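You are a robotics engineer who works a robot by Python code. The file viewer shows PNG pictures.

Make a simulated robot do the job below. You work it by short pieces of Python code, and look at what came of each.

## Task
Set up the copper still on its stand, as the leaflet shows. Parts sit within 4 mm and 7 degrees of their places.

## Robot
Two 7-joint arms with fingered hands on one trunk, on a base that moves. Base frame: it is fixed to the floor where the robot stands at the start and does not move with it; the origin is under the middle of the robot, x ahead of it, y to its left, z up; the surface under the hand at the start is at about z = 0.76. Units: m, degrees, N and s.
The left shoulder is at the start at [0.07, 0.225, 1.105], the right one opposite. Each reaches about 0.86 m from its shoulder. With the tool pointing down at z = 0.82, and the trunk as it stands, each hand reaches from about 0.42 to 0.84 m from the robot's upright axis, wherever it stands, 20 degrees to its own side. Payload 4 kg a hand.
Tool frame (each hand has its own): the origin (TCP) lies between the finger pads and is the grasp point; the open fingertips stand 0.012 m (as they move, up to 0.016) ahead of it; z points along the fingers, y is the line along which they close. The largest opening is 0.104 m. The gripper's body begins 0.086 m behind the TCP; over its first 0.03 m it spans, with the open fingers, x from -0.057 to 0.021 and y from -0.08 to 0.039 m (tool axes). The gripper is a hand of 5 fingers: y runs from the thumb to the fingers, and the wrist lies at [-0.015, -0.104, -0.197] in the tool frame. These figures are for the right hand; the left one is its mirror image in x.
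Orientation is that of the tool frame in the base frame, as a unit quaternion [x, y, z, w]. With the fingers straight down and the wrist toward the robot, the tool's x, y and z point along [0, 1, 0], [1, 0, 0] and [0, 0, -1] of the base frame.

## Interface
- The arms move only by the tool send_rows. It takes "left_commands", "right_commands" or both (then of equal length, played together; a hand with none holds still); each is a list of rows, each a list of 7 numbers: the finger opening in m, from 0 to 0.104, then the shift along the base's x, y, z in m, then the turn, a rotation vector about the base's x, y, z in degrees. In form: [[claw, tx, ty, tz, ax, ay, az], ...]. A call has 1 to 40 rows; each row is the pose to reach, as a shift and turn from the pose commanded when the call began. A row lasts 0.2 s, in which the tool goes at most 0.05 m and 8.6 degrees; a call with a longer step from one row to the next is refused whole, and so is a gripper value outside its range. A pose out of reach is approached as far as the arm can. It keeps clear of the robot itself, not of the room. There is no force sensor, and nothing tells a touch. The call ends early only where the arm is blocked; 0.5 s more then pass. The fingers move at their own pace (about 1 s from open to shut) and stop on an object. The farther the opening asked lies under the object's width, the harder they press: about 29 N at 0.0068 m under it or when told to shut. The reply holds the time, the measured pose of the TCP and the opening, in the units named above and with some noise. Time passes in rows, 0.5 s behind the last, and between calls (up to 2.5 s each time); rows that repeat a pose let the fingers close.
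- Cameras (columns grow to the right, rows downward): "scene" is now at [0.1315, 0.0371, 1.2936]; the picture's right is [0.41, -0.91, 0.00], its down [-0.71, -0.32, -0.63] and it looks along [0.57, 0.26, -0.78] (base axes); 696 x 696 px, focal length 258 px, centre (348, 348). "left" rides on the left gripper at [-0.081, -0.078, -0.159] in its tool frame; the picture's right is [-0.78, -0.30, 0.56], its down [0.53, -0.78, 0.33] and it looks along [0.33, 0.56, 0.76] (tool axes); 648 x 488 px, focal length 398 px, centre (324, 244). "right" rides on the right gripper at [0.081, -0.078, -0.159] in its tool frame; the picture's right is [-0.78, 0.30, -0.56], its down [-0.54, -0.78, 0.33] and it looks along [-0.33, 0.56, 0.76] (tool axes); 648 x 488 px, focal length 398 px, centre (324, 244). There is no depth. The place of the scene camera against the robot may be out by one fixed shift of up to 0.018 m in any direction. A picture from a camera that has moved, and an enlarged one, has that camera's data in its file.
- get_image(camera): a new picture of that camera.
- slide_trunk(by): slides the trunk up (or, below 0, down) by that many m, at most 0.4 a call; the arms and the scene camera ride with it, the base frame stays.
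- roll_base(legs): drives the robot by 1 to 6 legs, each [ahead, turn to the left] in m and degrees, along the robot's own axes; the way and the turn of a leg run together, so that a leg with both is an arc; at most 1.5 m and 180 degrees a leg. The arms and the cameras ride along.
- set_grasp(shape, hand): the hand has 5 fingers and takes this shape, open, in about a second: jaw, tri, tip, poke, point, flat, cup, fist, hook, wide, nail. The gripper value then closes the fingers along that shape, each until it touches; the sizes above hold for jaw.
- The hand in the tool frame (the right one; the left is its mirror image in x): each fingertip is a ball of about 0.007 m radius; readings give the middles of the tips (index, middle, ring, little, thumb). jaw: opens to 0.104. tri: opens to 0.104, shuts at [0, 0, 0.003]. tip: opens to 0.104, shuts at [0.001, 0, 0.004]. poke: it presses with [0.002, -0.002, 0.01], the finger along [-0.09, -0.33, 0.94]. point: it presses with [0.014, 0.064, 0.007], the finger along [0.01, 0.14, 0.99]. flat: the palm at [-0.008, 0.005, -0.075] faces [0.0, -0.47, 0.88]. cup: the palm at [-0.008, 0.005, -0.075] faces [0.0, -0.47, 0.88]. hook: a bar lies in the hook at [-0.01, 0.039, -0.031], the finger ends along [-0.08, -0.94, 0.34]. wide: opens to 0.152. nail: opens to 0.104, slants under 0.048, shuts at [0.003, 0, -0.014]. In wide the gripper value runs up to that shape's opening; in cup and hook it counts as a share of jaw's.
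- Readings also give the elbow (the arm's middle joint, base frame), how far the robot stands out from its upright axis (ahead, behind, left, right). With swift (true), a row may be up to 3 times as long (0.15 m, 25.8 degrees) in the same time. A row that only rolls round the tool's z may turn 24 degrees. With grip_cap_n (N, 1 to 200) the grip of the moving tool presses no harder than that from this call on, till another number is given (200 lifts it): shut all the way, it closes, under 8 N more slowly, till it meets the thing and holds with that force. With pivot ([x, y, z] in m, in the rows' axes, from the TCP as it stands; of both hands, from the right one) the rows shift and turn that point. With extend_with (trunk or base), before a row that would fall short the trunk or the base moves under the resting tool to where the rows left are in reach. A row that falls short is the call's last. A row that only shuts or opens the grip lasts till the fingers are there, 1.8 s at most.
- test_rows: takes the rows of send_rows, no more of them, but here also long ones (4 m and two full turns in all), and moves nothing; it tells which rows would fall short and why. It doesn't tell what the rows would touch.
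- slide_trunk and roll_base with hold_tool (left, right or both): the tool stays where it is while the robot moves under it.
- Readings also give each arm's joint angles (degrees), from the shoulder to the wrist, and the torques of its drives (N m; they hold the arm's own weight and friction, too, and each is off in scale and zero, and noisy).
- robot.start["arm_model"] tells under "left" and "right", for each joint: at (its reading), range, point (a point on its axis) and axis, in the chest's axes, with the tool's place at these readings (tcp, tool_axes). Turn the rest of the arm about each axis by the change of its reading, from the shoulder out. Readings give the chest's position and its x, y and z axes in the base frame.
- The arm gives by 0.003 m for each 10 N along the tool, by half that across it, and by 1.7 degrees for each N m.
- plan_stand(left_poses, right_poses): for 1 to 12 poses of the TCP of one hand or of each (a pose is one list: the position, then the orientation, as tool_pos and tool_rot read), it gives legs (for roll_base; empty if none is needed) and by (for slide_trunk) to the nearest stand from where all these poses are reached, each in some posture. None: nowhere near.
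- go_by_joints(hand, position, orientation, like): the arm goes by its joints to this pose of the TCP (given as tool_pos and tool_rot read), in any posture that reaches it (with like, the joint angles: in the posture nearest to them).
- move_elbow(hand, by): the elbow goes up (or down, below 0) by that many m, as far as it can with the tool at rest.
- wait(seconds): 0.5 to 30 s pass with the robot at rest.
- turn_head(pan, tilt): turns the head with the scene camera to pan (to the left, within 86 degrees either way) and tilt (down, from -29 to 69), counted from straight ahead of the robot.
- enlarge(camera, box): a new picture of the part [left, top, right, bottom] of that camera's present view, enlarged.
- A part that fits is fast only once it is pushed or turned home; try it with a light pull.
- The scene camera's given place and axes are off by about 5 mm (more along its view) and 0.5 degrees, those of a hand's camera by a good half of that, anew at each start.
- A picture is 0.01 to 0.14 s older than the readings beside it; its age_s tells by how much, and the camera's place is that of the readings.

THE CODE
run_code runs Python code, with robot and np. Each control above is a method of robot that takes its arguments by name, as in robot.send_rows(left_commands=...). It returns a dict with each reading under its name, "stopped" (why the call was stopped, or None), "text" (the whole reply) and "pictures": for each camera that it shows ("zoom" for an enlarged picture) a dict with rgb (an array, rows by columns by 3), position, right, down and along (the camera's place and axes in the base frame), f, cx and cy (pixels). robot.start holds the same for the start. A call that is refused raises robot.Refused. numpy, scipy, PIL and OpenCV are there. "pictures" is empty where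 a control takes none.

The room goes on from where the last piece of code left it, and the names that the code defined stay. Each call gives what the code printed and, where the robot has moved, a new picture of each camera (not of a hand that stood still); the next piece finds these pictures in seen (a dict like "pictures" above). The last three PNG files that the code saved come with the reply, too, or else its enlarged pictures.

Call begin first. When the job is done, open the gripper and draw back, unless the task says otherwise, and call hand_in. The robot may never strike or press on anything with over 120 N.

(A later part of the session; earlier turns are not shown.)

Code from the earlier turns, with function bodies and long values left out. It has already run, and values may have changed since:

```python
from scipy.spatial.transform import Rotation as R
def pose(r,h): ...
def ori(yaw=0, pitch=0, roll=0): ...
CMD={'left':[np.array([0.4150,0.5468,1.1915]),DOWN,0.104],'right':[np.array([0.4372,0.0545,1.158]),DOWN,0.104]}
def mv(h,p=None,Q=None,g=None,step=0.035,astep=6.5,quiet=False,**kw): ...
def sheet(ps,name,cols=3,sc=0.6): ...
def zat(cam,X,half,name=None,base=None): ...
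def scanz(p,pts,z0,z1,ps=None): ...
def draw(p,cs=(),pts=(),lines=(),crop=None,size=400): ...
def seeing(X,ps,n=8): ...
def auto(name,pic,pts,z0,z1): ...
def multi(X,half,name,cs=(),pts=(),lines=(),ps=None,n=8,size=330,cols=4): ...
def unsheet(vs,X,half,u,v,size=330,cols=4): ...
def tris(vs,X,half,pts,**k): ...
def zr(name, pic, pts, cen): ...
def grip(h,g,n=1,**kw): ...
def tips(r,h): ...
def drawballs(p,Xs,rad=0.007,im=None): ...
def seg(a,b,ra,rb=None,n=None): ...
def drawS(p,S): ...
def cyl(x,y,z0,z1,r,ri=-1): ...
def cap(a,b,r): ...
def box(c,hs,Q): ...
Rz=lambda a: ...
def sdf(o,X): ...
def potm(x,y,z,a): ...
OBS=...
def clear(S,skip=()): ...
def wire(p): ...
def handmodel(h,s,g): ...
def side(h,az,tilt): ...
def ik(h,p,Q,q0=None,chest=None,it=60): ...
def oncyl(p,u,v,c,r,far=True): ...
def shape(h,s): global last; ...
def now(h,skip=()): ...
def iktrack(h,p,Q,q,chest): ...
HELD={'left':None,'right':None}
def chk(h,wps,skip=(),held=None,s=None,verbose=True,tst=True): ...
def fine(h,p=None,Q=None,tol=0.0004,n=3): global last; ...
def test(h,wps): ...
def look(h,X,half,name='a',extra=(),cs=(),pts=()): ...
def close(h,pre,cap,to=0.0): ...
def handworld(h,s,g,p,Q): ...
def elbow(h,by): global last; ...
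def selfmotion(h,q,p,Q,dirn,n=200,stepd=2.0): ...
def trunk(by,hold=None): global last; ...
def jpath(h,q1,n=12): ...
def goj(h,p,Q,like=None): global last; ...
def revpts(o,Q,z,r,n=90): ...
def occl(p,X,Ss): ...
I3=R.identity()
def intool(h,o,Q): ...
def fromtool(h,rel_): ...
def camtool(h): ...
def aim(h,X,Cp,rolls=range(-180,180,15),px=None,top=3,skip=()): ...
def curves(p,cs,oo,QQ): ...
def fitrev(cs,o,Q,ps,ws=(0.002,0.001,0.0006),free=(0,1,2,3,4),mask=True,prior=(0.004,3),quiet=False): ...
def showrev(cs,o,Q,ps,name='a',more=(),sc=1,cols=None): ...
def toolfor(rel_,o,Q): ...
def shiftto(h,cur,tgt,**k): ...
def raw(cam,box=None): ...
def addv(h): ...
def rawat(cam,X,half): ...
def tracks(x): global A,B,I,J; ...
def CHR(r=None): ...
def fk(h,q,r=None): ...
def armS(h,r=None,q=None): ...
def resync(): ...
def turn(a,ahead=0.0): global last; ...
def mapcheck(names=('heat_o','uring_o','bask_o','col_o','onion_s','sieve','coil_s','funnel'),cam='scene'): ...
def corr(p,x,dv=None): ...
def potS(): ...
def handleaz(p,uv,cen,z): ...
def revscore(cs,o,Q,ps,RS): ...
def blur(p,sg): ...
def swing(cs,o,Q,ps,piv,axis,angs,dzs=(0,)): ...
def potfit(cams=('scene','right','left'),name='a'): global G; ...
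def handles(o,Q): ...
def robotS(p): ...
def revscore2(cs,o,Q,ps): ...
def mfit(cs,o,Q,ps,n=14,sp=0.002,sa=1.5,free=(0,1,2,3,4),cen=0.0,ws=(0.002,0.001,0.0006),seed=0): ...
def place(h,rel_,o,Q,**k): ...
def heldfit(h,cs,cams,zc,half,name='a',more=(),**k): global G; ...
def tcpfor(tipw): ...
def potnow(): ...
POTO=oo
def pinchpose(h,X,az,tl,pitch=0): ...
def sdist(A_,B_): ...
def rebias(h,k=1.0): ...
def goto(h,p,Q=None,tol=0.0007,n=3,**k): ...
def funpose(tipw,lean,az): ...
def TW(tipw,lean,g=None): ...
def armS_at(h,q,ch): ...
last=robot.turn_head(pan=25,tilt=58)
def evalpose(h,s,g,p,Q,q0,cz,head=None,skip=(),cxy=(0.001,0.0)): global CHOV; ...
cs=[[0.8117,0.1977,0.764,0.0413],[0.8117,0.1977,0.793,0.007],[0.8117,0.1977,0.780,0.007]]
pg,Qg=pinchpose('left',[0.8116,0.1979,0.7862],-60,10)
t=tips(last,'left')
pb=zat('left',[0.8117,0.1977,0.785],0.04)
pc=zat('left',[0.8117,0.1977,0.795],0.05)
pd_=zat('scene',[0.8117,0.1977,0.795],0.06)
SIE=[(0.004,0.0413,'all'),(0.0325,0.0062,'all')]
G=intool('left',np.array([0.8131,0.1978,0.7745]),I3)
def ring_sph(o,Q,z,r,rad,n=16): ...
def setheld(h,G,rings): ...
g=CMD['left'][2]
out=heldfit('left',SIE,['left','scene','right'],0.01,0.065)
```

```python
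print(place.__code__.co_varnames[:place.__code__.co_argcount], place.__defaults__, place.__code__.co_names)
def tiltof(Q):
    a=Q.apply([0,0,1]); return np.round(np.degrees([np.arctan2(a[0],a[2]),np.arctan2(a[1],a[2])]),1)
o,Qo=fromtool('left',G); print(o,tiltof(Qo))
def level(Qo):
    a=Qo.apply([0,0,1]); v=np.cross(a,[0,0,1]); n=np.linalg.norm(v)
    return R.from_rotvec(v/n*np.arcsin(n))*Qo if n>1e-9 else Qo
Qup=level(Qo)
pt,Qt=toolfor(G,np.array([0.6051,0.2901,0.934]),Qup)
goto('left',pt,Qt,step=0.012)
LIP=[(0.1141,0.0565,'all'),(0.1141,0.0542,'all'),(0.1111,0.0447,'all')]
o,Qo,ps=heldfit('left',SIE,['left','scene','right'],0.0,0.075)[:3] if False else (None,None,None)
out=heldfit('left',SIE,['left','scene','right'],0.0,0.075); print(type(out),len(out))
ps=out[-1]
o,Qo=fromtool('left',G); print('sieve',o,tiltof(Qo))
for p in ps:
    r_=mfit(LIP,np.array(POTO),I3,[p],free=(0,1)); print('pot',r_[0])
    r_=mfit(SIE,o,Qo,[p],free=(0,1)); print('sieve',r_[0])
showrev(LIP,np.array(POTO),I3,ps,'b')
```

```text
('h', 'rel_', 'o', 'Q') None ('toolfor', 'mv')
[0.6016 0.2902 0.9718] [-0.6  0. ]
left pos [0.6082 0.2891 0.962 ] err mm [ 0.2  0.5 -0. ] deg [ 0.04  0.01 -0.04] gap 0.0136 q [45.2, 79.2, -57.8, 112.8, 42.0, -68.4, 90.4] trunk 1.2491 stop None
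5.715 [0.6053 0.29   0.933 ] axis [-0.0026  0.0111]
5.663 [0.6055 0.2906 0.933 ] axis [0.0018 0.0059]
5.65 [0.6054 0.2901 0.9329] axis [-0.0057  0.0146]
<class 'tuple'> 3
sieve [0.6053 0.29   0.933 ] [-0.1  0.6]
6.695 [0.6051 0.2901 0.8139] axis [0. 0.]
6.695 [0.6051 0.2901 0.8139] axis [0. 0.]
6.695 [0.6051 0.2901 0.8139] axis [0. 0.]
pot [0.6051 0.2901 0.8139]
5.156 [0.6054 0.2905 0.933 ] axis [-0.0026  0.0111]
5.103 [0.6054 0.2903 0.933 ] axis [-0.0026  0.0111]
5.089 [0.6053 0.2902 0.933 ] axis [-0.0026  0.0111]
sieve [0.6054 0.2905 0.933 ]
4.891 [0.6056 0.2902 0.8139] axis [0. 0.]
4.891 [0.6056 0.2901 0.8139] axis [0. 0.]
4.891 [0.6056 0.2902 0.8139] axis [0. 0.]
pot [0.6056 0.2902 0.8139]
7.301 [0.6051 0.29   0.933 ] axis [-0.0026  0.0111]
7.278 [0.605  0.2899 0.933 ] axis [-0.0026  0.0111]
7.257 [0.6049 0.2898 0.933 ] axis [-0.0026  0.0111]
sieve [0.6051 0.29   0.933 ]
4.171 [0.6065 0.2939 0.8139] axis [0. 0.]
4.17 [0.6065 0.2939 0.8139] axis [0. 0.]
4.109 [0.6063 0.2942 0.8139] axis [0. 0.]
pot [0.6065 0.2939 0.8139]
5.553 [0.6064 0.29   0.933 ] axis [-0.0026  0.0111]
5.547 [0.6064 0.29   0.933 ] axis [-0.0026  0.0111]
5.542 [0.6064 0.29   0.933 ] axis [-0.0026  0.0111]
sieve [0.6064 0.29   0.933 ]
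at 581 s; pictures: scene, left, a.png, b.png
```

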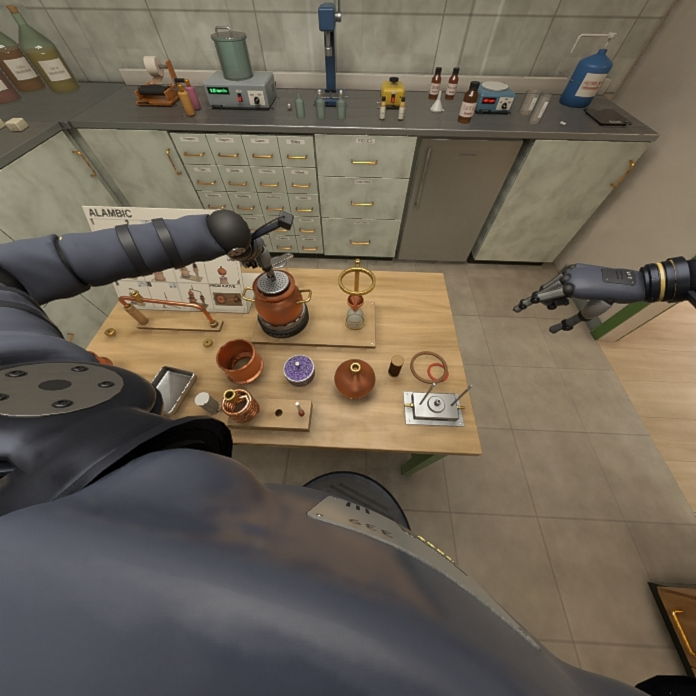

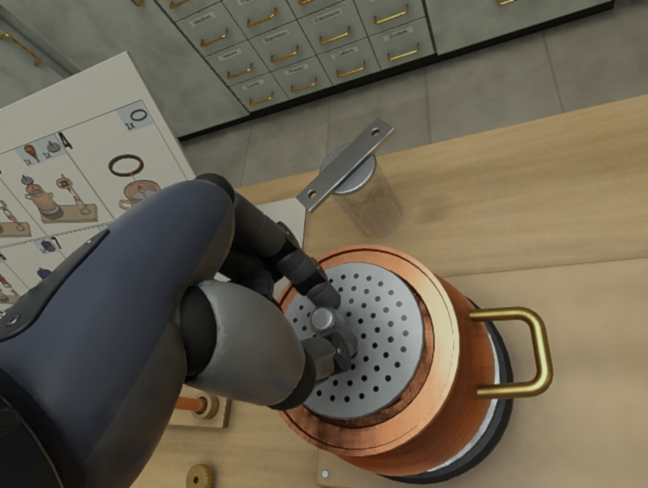

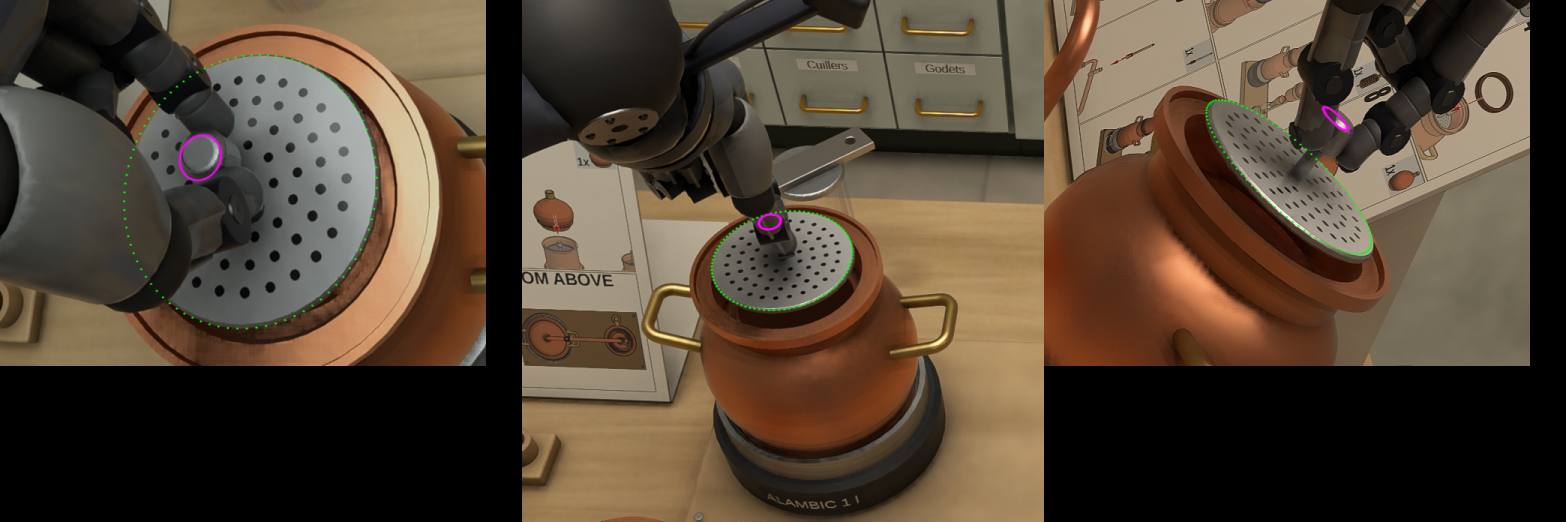

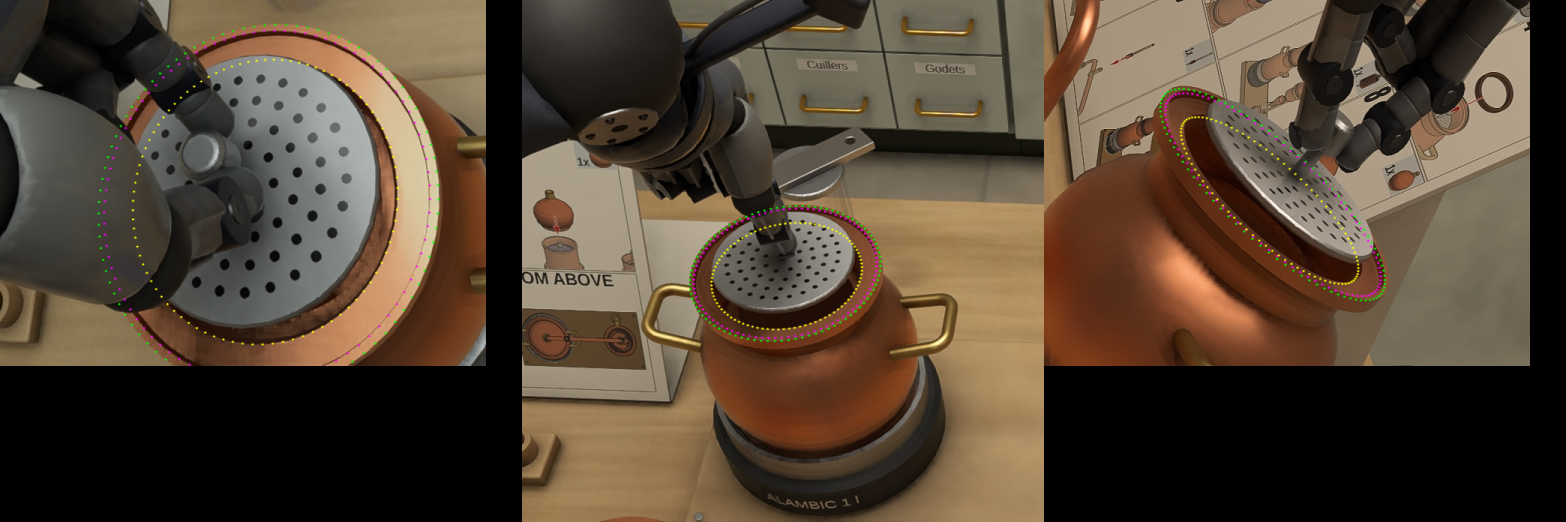

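```python
def tq(h): return np.array(last[h+'_joint torques'])
pt,Qt=toolfor(G,np.array([0.6052,0.2901,0.934]),Qup)
for dz in [0.012,0.022,0.027,0.030,0.032]:
    goto('left',pt-[0,0,dz],Qt,step=0.006,n=2 if dz<0.028 else 1); print(np.round(tq('left'),1), np.round(fromtool('left',G)[0],4))
out=heldfit('left',SIE,['left','scene'],0.02,0.075)
```

```text
left pos [0.6083 0.2883 0.9503] err mm [ 0.2 -0.5 -0.6] deg [-0.26  0.04  0.02] gap 0.0136 q [44.3, 78.5, -58.3, 112.1, 40.5, -68.0, 91.0] trunk 1.2491 stop None
[ 9.4 13.4  9.3  1.  -0.6  0.1 -0. ] [0.6053 0.2894 0.9214]
left pos [0.6087 0.2878 0.9404] err mm [ 0.6 -1.  -0.5] deg [-0.22 -0.11  0.03] gap 0.0136 q [43.4, 77.8, -58.8, 111.4, 39.2, -67.1, 91.7] trunk 1.2491 stop None
[ 9.1 12.9  9.1  1.2 -0.7  0.2  0. ] [0.6058 0.289  0.9114]
left pos [0.6078 0.2888 0.9352] err mm [-0.3 -0.  -0.7] deg [-0.22 -0.11  0.03] gap 0.0136 q [42.8, 77.8, -59.0, 111.2, 38.6, -66.5, 92.2] trunk 1.2491 stop None
[ 9.  13.8  9.1  1.2 -0.7  0.2 -0. ] [0.6049 0.29   0.9062]
left pos [0.608  0.2887 0.9343] err mm [-0.1 -0.1  1.4] deg [-0.22 -0.11  0.03] gap 0.0136 q [42.6, 77.7, -59.1, 110.9, 38.4, -66.2, 92.2] trunk 1.2491 stop None
[ 9.3 14.   9.1  1.1 -0.7  0.2 -0. ] [0.6051 0.2899 0.9053]
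left pos [0.6076 0.2891 0.9321] err mm [-0.5  0.3  1.2] deg [-0.22 -0.11  0.03] gap 0.0139 q [42.4, 77.5, -59.1, 110.8, 38.1, -66.1, 92.4] trunk 1.2491 stop None
[ 8.  12.6  8.2  0.7 -0.8  0.1  0. ] [0.6047 0.2903 0.9031]
4.512 [0.6062 0.2901 0.9021] axis [-0.0401  0.0008]
4.504 [0.6064 0.2898 0.9012] axis [-0.0409  0.0334]
4.489 [0.6062 0.2901 0.9021] axis [-0.0401 -0.0032]
at 589 s; pictures: scene, left, a.png
```

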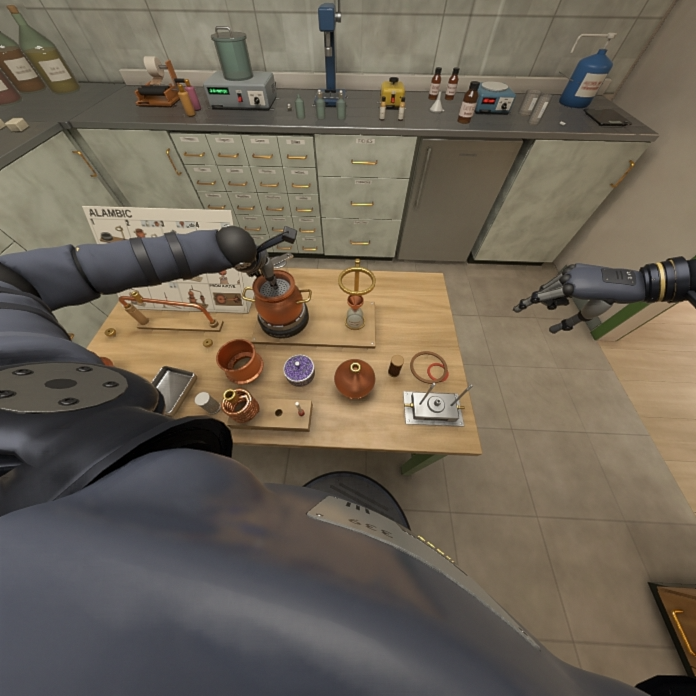

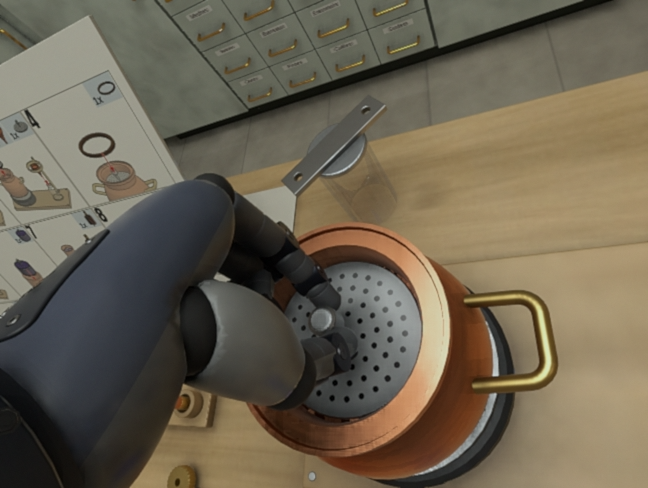

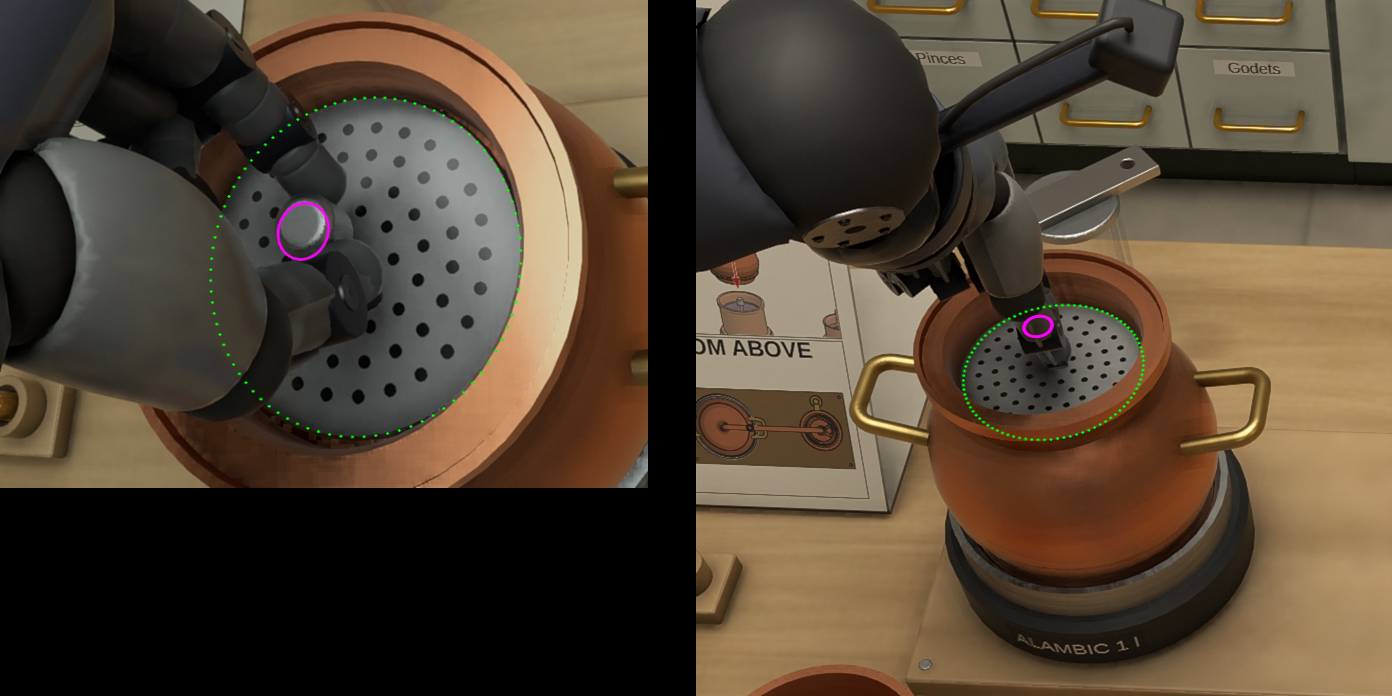

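```python
grip('left',0.034,n=2)
HELD['left']=None
mv('left',CMD['left'][0]+[0,0,0.03],step=0.01,quiet=True)
mv('left',CMD['left'][0]+[-0.02,0.035,0.03],step=0.02,g=0.06)
p1=zat('left',[0.6051,0.2901,0.915],0.065); p2=zat('scene',[0.6051,0.2901,0.915],0.075);p3=zat('right',[0.6051,0.2901,0.915],0.075)
r_=mfit(SIE,np.array([0.6051,0.2901,0.9034]),I3,[p1,p2]); 
showrev(SIE,r_[0],r_[1],[p1,p2,p3],'a')
```

```text
left pos [0.5895 0.3242 0.9898] err mm [ 1.4  0.4 -1.1] deg [-0.16 -0.01  0.02] gap 0.0588 q [44.2, 88.0, -55.7, 116.0, 47.5, -65.2, 87.7] trunk 1.2491 stop None
5.852 [0.6062 0.2914 0.905 ] axis [0.0274 0.0183]
5.83 [0.6068 0.2916 0.9033] axis [0.0023 0.0239]
5.774 [0.6067 0.2916 0.9033] axis [-0.0033  0.0248]
at 594 s; pictures: scene, left, a.png
```

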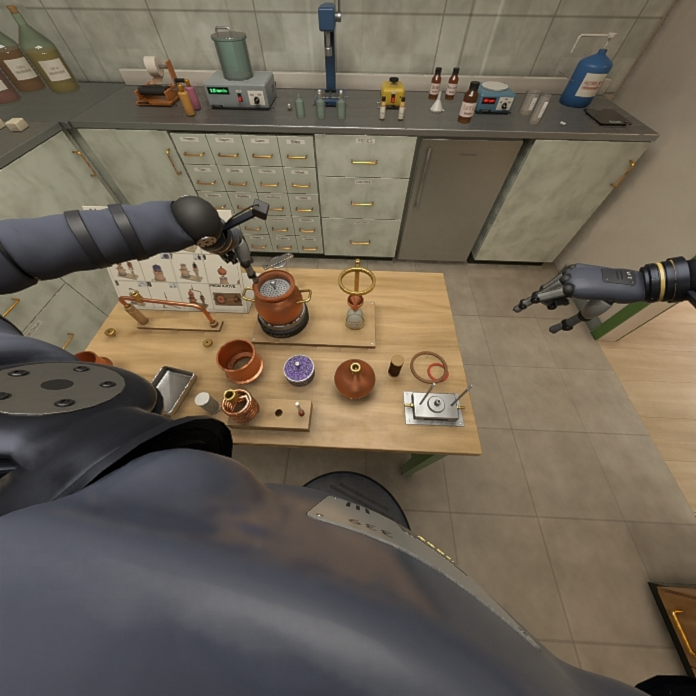

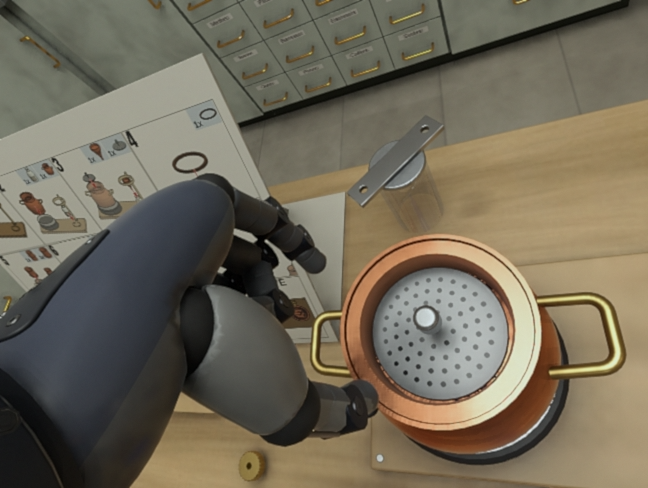

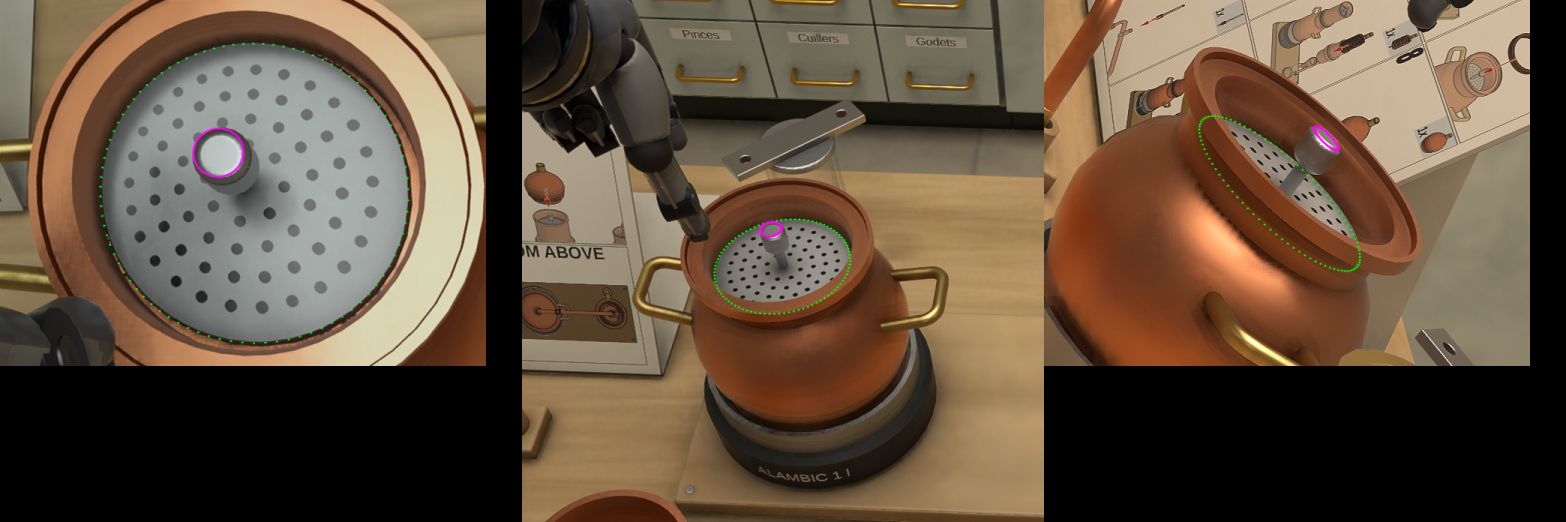

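```python
p1=zat('left',[0.6051,0.2901,0.915],0.085)
for p in (p1,p2):
    r_=mfit(LIP,np.array(POTO),I3,[p],free=(0,1)); r2=mfit(SIE,np.array([0.6058,0.2908,0.9034]),I3,[p],free=(0,1)); print('pot',r_[0],'sieve',r2[0])
OBS['sieve']=[cyl(0.606,0.291,0.903,0.937,0.007)]
g1=zat('right',[0.5167,-0.1684,0.765],0.075); g2=zat('scene',[0.5167,-0.1684,0.765],0.075)
cs=[[0.5167,-0.1684,0.766,0.0532],[0.5167,-0.1684,0.766,0.0445]]
sheet([draw(g1,cs),draw(g2,cs)],'a',2,1)
```

```text
7.589 [0.6059 0.2905 0.8139] axis [0. 0.]
7.53 [0.6059 0.2905 0.8139] axis [0. 0.]
7.508 [0.6059 0.2905 0.8139] axis [0. 0.]
6.301 [0.6071 0.2905 0.9034] axis [0. 0.]
6.045 [0.6062 0.2906 0.9034] axis [0. 0.]
6.044 [0.6065 0.2924 0.9034] axis [0. 0.]
pot [0.6059 0.2905 0.8139] sieve [0.6071 0.2905 0.9034]
4.591 [0.6058 0.2905 0.8139] axis [0. 0.]
4.586 [0.6059 0.2902 0.8139] axis [0. 0.]
4.585 [0.6059 0.2902 0.8139] axis [0. 0.]
4.996 [0.6065 0.292  0.9034] axis [0. 0.]
4.97 [0.6065 0.2918 0.9034] axis [0. 0.]
4.969 [0.6065 0.2921 0.9034] axis [0. 0.]
pot [0.6058 0.2905 0.8139] sieve [0.6065 0.292  0.9034]
at 594 s; pictures: a.png
```

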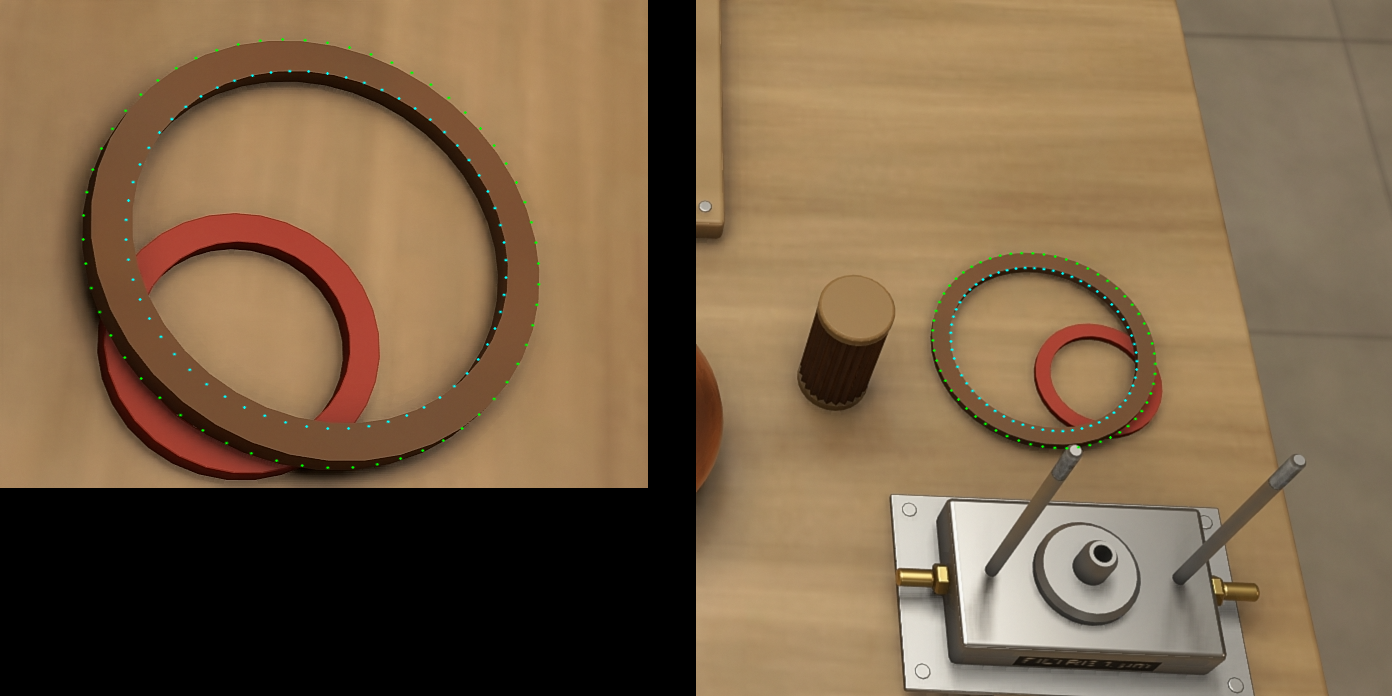

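```python
GAS=[(0.004,0.0532,'all'),(0.004,0.0445,'all')]
r_=mfit(GAS,np.array([0.5167,-0.1684,0.762]),R.from_rotvec(np.radians(1.8)*np.array([-0.79,0.61,0])),[g1,g2])
GO,GQ=r_[0],r_[1]; print(GO,tiltof(GQ))
mv('left',[0.56,0.28,1.06],ori(10,0),g=0.04)
shape('left','nail')
grip('left',0.019)
print(last['left_fingertips'],last['left_finger_gap'])
for yaw in [-20,0,15,30]:
    X=GO+0.0489*np.array([np.cos(np.radians(yaw)),np.sin(np.radians(yaw)),0])
    for cz in [1.25,1.32]:
        q,err,mg,chd,ca,el=evalpose('left','nail',0.019,[X[0],X[1],0.752],ori(yaw,0),last['left_joint angles'],cz,skip=['table'])
        print(yaw,cz,round(err,4),np.round(q),round(mg),chd[:2],ca[:2],np.round(el,2))
showrev(GAS,GO,GQ,[g1,g2],'a')
```

```text
5.975 [ 0.5171 -0.1682  0.7629] axis [0.0256 0.0424]
5.974 [ 0.5171 -0.1682  0.7629] axis [0.0259 0.043 ]
5.974 [ 0.5171 -0.1682  0.7629] axis [0.0259 0.043 ]
[ 0.5171 -0.1682  0.7629] [1.5 2.4]
left pos [0.5603 0.279  1.06  ] err mm [ 0.3 -1.   0. ] deg [-0.18  0.15  0.07] gap 0.0399 q [51.2, 87.0, -48.5, 123.8, 57.2, -76.0, 64.7] trunk 1.2491 stop None
[[-0.0039, 0.0164, -0.0133], [0.0092, -0.004, -0.0476], [0.0258, -0.0069, -0.0558], [0.037, -0.0078, -0.0616], [-0.0018, -0.0176, -0.0148]] 0.0199
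-20 1.25 0.0 [ 45.   5. -73.  64.  12. -59.  64.] 28 [(20, 'fixture'), (48, 'brown')] [(34, 'fixture'), (72, 'onion')] [0.36 0.15 1.02]
-20 1.32 0.0 [ 42.  -1. -74.  46.   7. -46.  65.] 22 [(20, 'fixture'), (48, 'brown')] [(34, 'fixture'), (81, 'brown')] [0.34 0.11 1.08]
0 1.25 0.0 [ 45.   2. -73.  62.   6. -71.  82.] 25 [(26, 'fixture'), (50, 'brown')] [(21, 'fixture'), (76, 'onion')] [0.35 0.13 1.02]
0 1.32 0.0 [ 42.  -4. -73.  43.   2. -58.  84.] 19 [(26, 'fixture'), (50, 'brown')] [(22, 'fixture'), (90, 'brown')] [0.33 0.1  1.08]
15 1.25 0.0 [ 45.  -1. -72.  58.   5. -79.  93.] 22 [(28, 'fixture'), (45, 'brown')] [(17, 'fixture'), (81, 'onion')] [0.35 0.11 1.02]
15 1.32 0.0 [ 42.  -8. -72.  38.   1. -65.  96.] 15 [(28, 'fixture'), (45, 'brown')] [(19, 'fixture'), (98, 'brown')] [0.33 0.08 1.08]
30 1.25 0.0 [ 45.  -4. -71.  54.   5. -87. 105.] 19 [(24, 'fixture'), (34, 'brown')] [(15, 'fixture'), (88, 'onion')] [0.35 0.1  1.02]
30 1.32 0.0001 [ 43. -12. -71.  31.   2. -71. 107.] 11 [(24, 'fixture'), (34, 'brown')] [(22, 'fixture'), (106, 'brown')] [0.32 0.05 1.09]
at 599 s; pictures: scene, left, a.png
```

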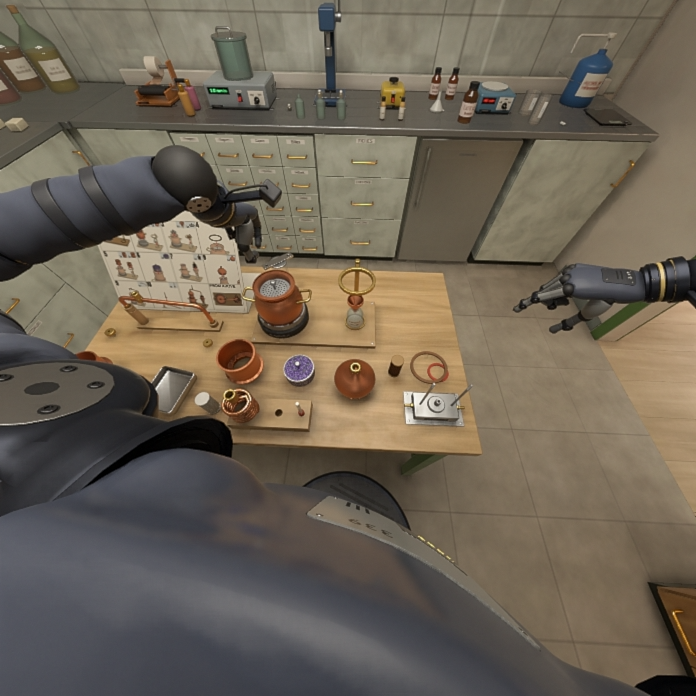

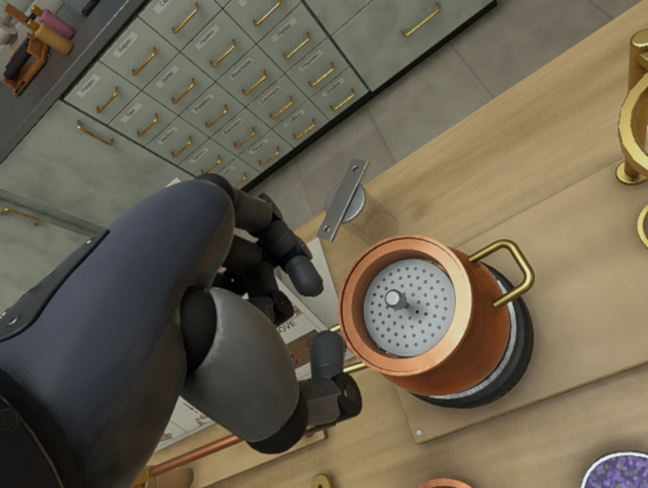

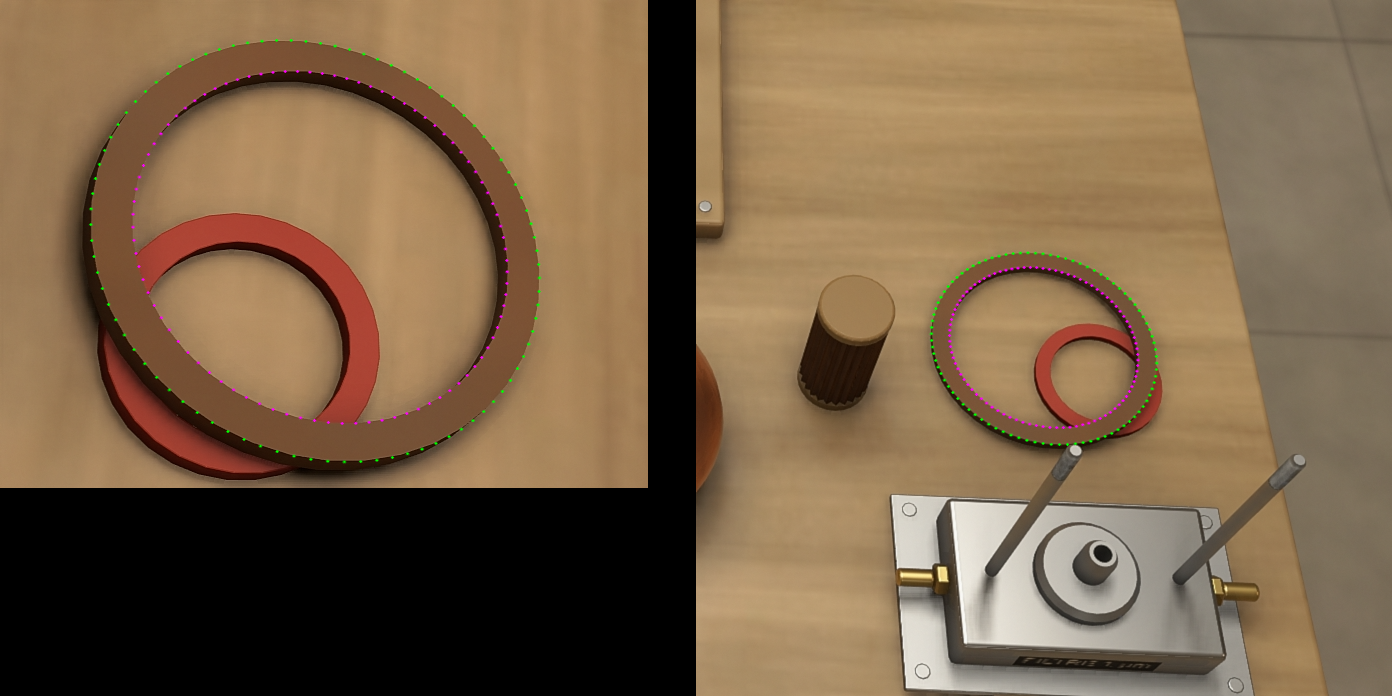

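```python
XP=np.array([0.566,-0.168,0.765])
for cp in ([0.55,-0.46,0.88],[0.52,-0.48,0.92]):
    r_=aim('right',XP,np.array(cp)); print(type(r_))
    print(r_ if r_ is None else [str(x)[:300] for x in r_])
```

```text
<class 'list'>
[]
<class 'list'>
[]
at 599 s; pictures: none, as the robot has not moved
```

```python
CAMP={'left':np.array([-0.081,-0.078,-0.159]),'right':np.array([0.081,-0.078,-0.159])}
def camray(h,px):
    rt={'left':[-0.78,-0.30,0.56],'right':[-0.78,0.30,-0.56]}[h]; dn={'left':[0.53,-0.78,0.33],'right':[-0.54,-0.78,0.33]}[h]; al={'left':[0.33,0.56,0.76],'right':[-0.33,0.56,0.76]}[h]
    v=np.array(al)+np.array(rt)*(px[0]-324)/398+np.array(dn)*(px[1]-244)/398
    return v/np.linalg.norm(v)
def aim2(h,X,cps,px=None,q0s=None,cz=None,head=None,minclear=40,top=5,s='fist',g=0.05,skip=()):
    px=px or {'right':(170,220),'left':(480,220)}[h]
    v=camray(h,px); out=[]
    qn=np.array(last[h+'_joint angles']); cz=cz or last['chest position'][2]
    for cp in cps:
        cp=np.array(cp); d=np.array(X)-cp; d/=np.linalg.norm(d)
        Q0=R.align_vectors([d],[v])[0]
        for ro in range(0,360,20):
            Q=R.from_rotvec(d*np.radians(ro))*Q0; p=cp-Q.apply(CAMP[h])
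            for q0 in (q0s or [qn]):
                q,err,mg,chd,ca,el=evalpose(h,last[h+'_shape'],g,p,Q,q0,cz,head=head,skip=skip)
                if err<0.001 and mg>10 and abs(q[5])>15 and min(chd[0][0],ca[0][0])>=minclear:
                    out.append((np.abs(q-qn).sum(),cp,p,Q,q,mg,chd[:2],ca[:1],el))
    out.sort(key=lambda r:r[0])
    for r in out[:top]: print(round(r[0]),r[1],np.round(r[2],3),np.round(r[4]),round(r[5]),r[6],r[7],np.round(r[8],2))
    return out[:top]
A=aim2('right',XP,[[0.55,-0.50,0.90],[0.5,-0.5,0.95],[0.5,-0.52,1.0]])
```

```text
176 [ 0.5  -0.52  1.  ] [ 0.456 -0.386  0.865] [ 41.  43. -46.  55. 109. -77.  43.] 38 [(106, 'table'), (128, 'fixture')] [(281, 'table')] [ 0.12 -0.49  1.07]
179 [ 0.5  -0.52  1.  ] [ 0.473 -0.401  0.848] [ 45.  35. -41.  38. 105. -81.  14.] 34 [(111, 'table'), (143, 'fixture')] [(267, 'table')] [ 0.16 -0.46  1.06]
190 [ 0.5  -0.52  1.  ] [ 0.447 -0.37   0.887] [ 42.  49. -51.  67. 112. -75.  69.] 40 [(109, 'table'), (119, 'fixture')] [(290, 'fixture')] [ 0.1  -0.51  1.09]
195 [ 0.5  -0.5   0.95] [ 0.459 -0.355  0.826] [ 37.  36. -41.  49. 107. -76.  38.] 39 [(57, 'table'), (92, 'fixture')] [(230, 'table')] [ 0.13 -0.46  1.04]
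198 [ 0.5  -0.5   0.95] [ 0.45  -0.341  0.849] [ 36.  42. -46.  62. 110. -74.  65.] 41 [(60, 'table'), (76, 'fixture')] [(243, 'table')] [ 0.11 -0.48  1.05]
at 599 s; pictures: none, as the robot has not moved
```

```python
A=aim2('right',XP,[[0.53,-0.57,0.97],[0.52,-0.56,0.93]],top=3)
_,cp,pr,Qr,qr=A[0][:5]
print(jpath('right',qr))
goj('right',pr,Qr,list(qr))
QG=ori(-5,0)
chk('left',[([0.56,0.0,1.06],QG,0.019),([0.566,-0.172,1.02],QG,0.019),([0.566,-0.172,0.79],QG,0.019)])
```

```text
213 [ 0.53 -0.57  0.97] [ 0.463 -0.403  0.896] [ 50.  40. -52.  43. 114. -92.  72.] 23 [(133, 'table'), (148, 'fixture')] [(302, 'fixture')] [ 0.16 -0.48  1.09]
219 [ 0.53 -0.57  0.97] [ 0.465 -0.416  0.871] [ 52.  33. -47.  26. 108. -94.  43.] 21 [(128, 'table'), (154, 'fixture')] [(281, 'fixture')] [ 0.19 -0.46  1.08]
236 [ 0.52 -0.56  0.93] [ 0.459 -0.397  0.843] [ 49.  29. -41.  20. 106. -94.  40.] 18 [(95, 'table'), (128, 'fixture')] [(253, 'table')] [ 0.19 -0.44  1.07]
((127, 'table'), (299, 'fixture'))
right pos [ 0.4639 -0.4029  0.8945] err mm [ 0.8 -0.1 -1.4] deg [ 0.14 -0.1  -0.06] gap 0.0714 q [49.6, 39.1, -49.8, 41.6, 111.7, -93.2, 71.6] trunk 1.2509 stop None
right hand [(124, 'table'), (143, 'fixture'), (306, 'brown'), (375, 'onion')] arm [(301, 'fixture'), (302, 'table')] elbow [0.1601, -0.482, 1.0894]
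[0.56 0.   1.06] hand [(113, 'uring'), (135, 'sieve'), (142, 'pot')] arm [(200, 'pot')] held [] ik 0.0 [  67   38  -61  116   42 -101   71]
[ 0.566 -0.172  1.02 ] hand [(122, 'uring'), (171, 'post'), (172, 'fixture')] arm [(190, 'pot')] held [] ik 0.0 [ 71  11 -72  90  34 -97  77]
[ 0.566 -0.172  0.79 ] hand [(36, 'table'), (49, 'fixture'), (69, 'brown')] arm [(51, 'fixture')] held [] ik 0.0 [ 54   7 -84  70  18 -72  84]
every row is in reach
at 603 s; pictures: scene, right
```

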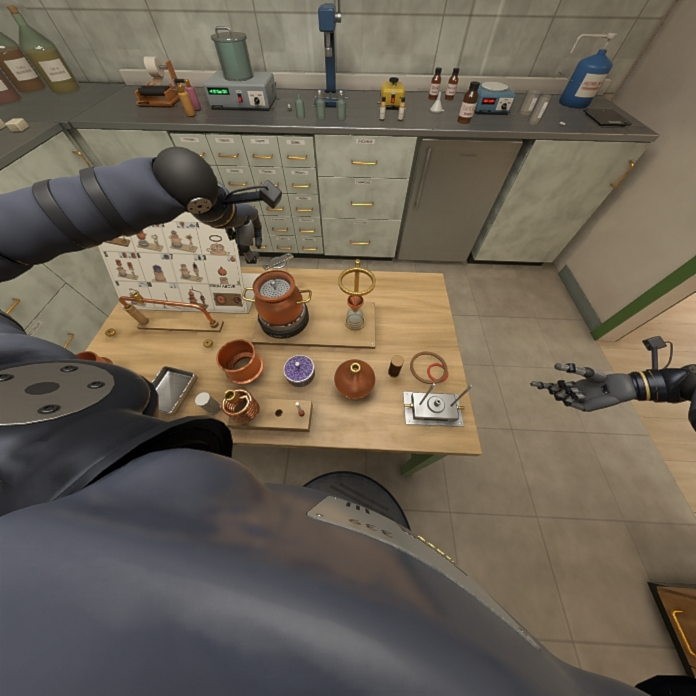

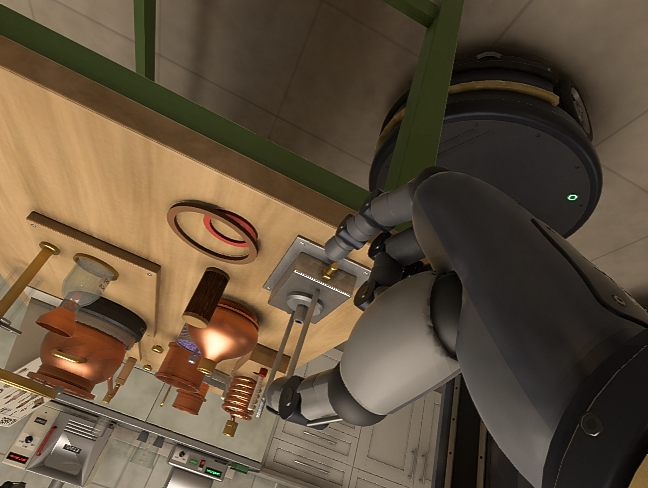

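```python
from PIL import Image
def upright(p,im):
    # rotate drawn picture so that world-up is up
    u=np.array([np.dot([0,0,1],p['right']),np.dot([0,0,1],p['down'])])
    ang=np.degrees(np.arctan2(u[0],-u[1]))
    im=im if isinstance(im,Image.Image) else Image.fromarray(im)
    return im.rotate(ang,resample=Image.BICUBIC)
def mid(h):
    t=tips(last,h); return (t[0]+t[4])/2
AZG=-5
XG=GO+GQ.apply([0.04885*np.cos(np.radians(AZG)),0.04885*np.sin(np.radians(AZG)),0.002]); print(XG)
NO=np.array([-0.0028,-0.0006,-0.014])
mv('left',[0.56,0.0,1.06],QG,quiet=True)
mv('left',[0.566,-0.172,1.0],QG,quiet=True)
mv('left',[0.566,-0.172,0.84],QG,quiet=True)
goto('left',np.r_[XG[:2],0.789]-QG.apply(NO),QG,step=0.015)
print(mid('left'),tips(last,'left')[[0,4]]); now('left')
a1=zat('left',XG+[-0.02,0,0],0.08); a2=zat('right',XG+[0,0,0.015],0.05)
d1=draw(a1,[],pts=list(tips(last,'left')[[0,4]])+[XG]); print(type(d1))
sheet([d1,upright(a2,draw(a2,[],pts=list(tips(last,'left')[[0,4]])+[XG]))],'a',2,1)
```

```text
[ 0.5658 -0.1724  0.7638]
left pos [ 0.5662 -0.1692  0.7755] err mm [-0.5  0.5  0.5] deg [0.08 0.08 0.13] gap 0.0199 q [51.5, 6.3, -81.8, 67.2, 15.7, -70.5, 82.9] trunk 1.2502 stop None
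[ 0.5656 -0.1715  0.7901] [[ 0.5827 -0.1734  0.79  ]
 [ 0.5485 -0.1695  0.7903]]
left hand [(22, 'table'), (40, 'fixture'), (65, 'brown'), (115, 'board')] arm [(43, 'fixture'), (98, 'onion')] elbow [0.3822, 0.1451, 1.0483]
<class 'numpy.ndarray'>
Traceback (most recent call last):
  File "code118", line 20, in <module>
    sheet([d1,upright(a2,draw(a2,[],pts=list(tips(last,'left')[[0,4]])+[XG]))],'a',2,1)
    ~~~~~^^^^^^^^^^^^^^^^^^^^^^^^^^^^^^^^^^^^^^^^^^^^^^^^^^^^^^^^^^^^^^^^^^^^^^^^^^^^^^
  File "code8", line 14, in sheet
    ims=[cv2.resize(p['rgb'] if isinstance(p,dict) else p,None,fx=sc,fy=sc,interpolation=cv2.INTER_AREA) for p in ps]
         ~~~~~~~~~~^^^^^^^^^^^^^^^^^^^^^^^^^^^^^^^^^^^^^^^^^^^^^^^^^^^^^^^^^^^^^^^^^^^^^^^^^^^^^^^^^^^^^
cv2.error: OpenCV(4.12.0) :-1: error: (-5:Bad argument) in function 'resize'
> Overload resolution failed:
>  - src is not a numpy array, neither a scalar
>  - Expected Ptr<cv::UMat> for argument 'src'
at 613 s; pictures: scene, left, 1055_zoom.png, 1057_zoom.png
```

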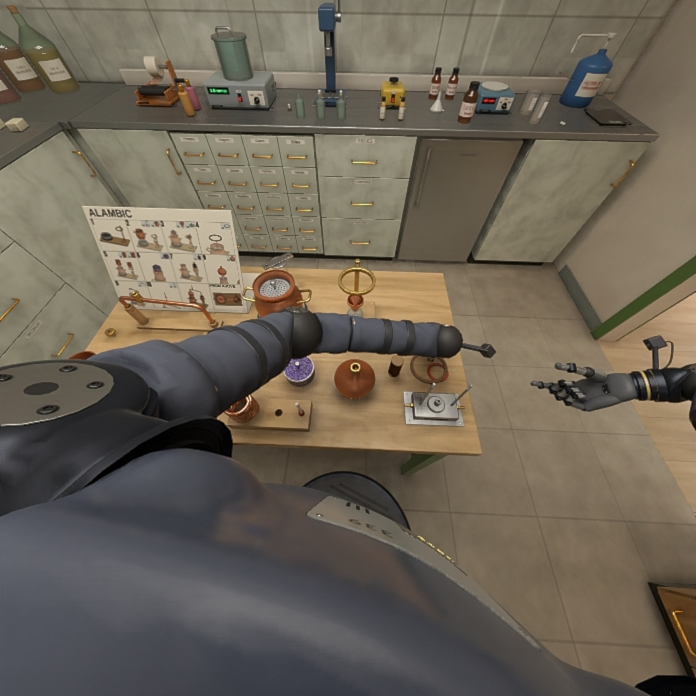

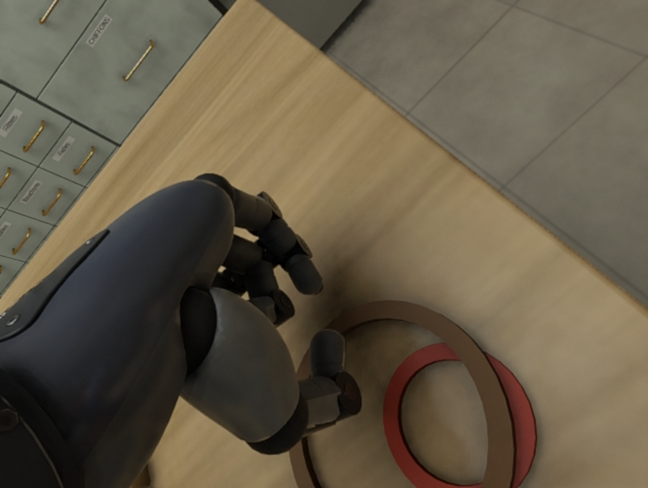

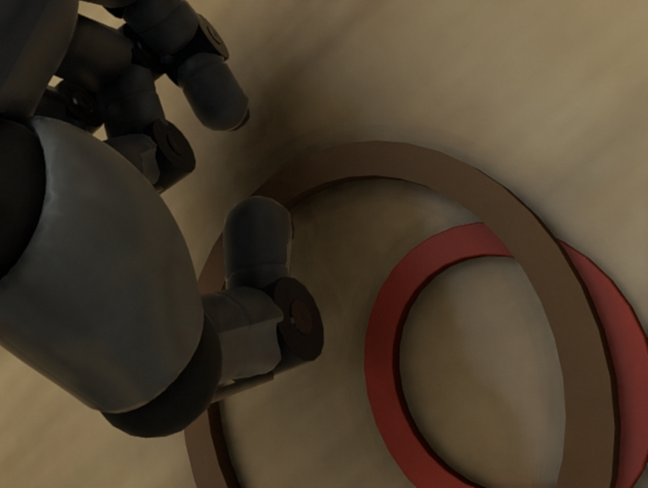

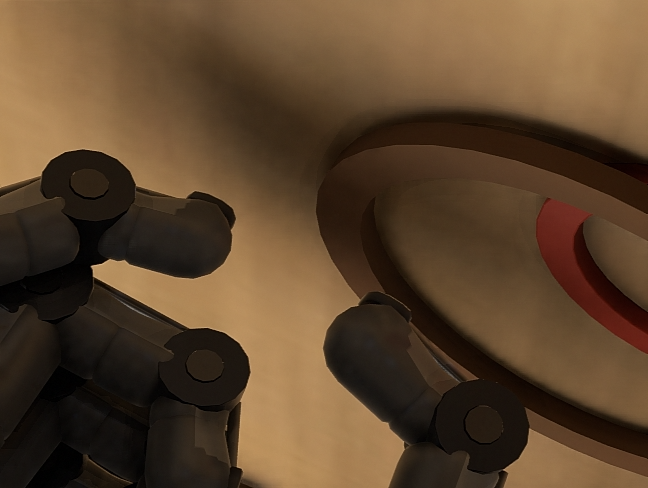

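```python
def upright(p,im):
    u=np.array([np.dot([0,0,1],p['right']),np.dot([0,0,1],p['down'])])
    ang=np.degrees(np.arctan2(u[0],-u[1]))
    return np.array(Image.fromarray(im).rotate(ang,resample=Image.BICUBIC))
def bright(im,g=1.6):
    return (255*(im/255.)**(1/g)).astype(np.uint8)
T_=list(tips(last,'left')[[0,4]])
r_=mfit(GAS,GO,GQ,[a1],free=(0,1)); print(r_[0])
gc=[[*(GO+GQ.apply([0,0,0.004])),0.0532],[*(GO+GQ.apply([0,0,0.004])),0.0445]]
sheet([bright(draw(a1,gc,pts=T_+[XG])),bright(upright(a2,draw(a2,[],pts=T_+[XG])))],'a',2,1)
```

```text
3.641 [ 0.5152 -0.1679  0.7629] axis [0.0256 0.0424]
3.641 [ 0.5152 -0.1679  0.7629] axis [0.0256 0.0424]
3.637 [ 0.5152 -0.1679  0.7629] axis [0.0256 0.0424]
[ 0.5152 -0.1679  0.7629]
at 613 s; pictures: a.png
```

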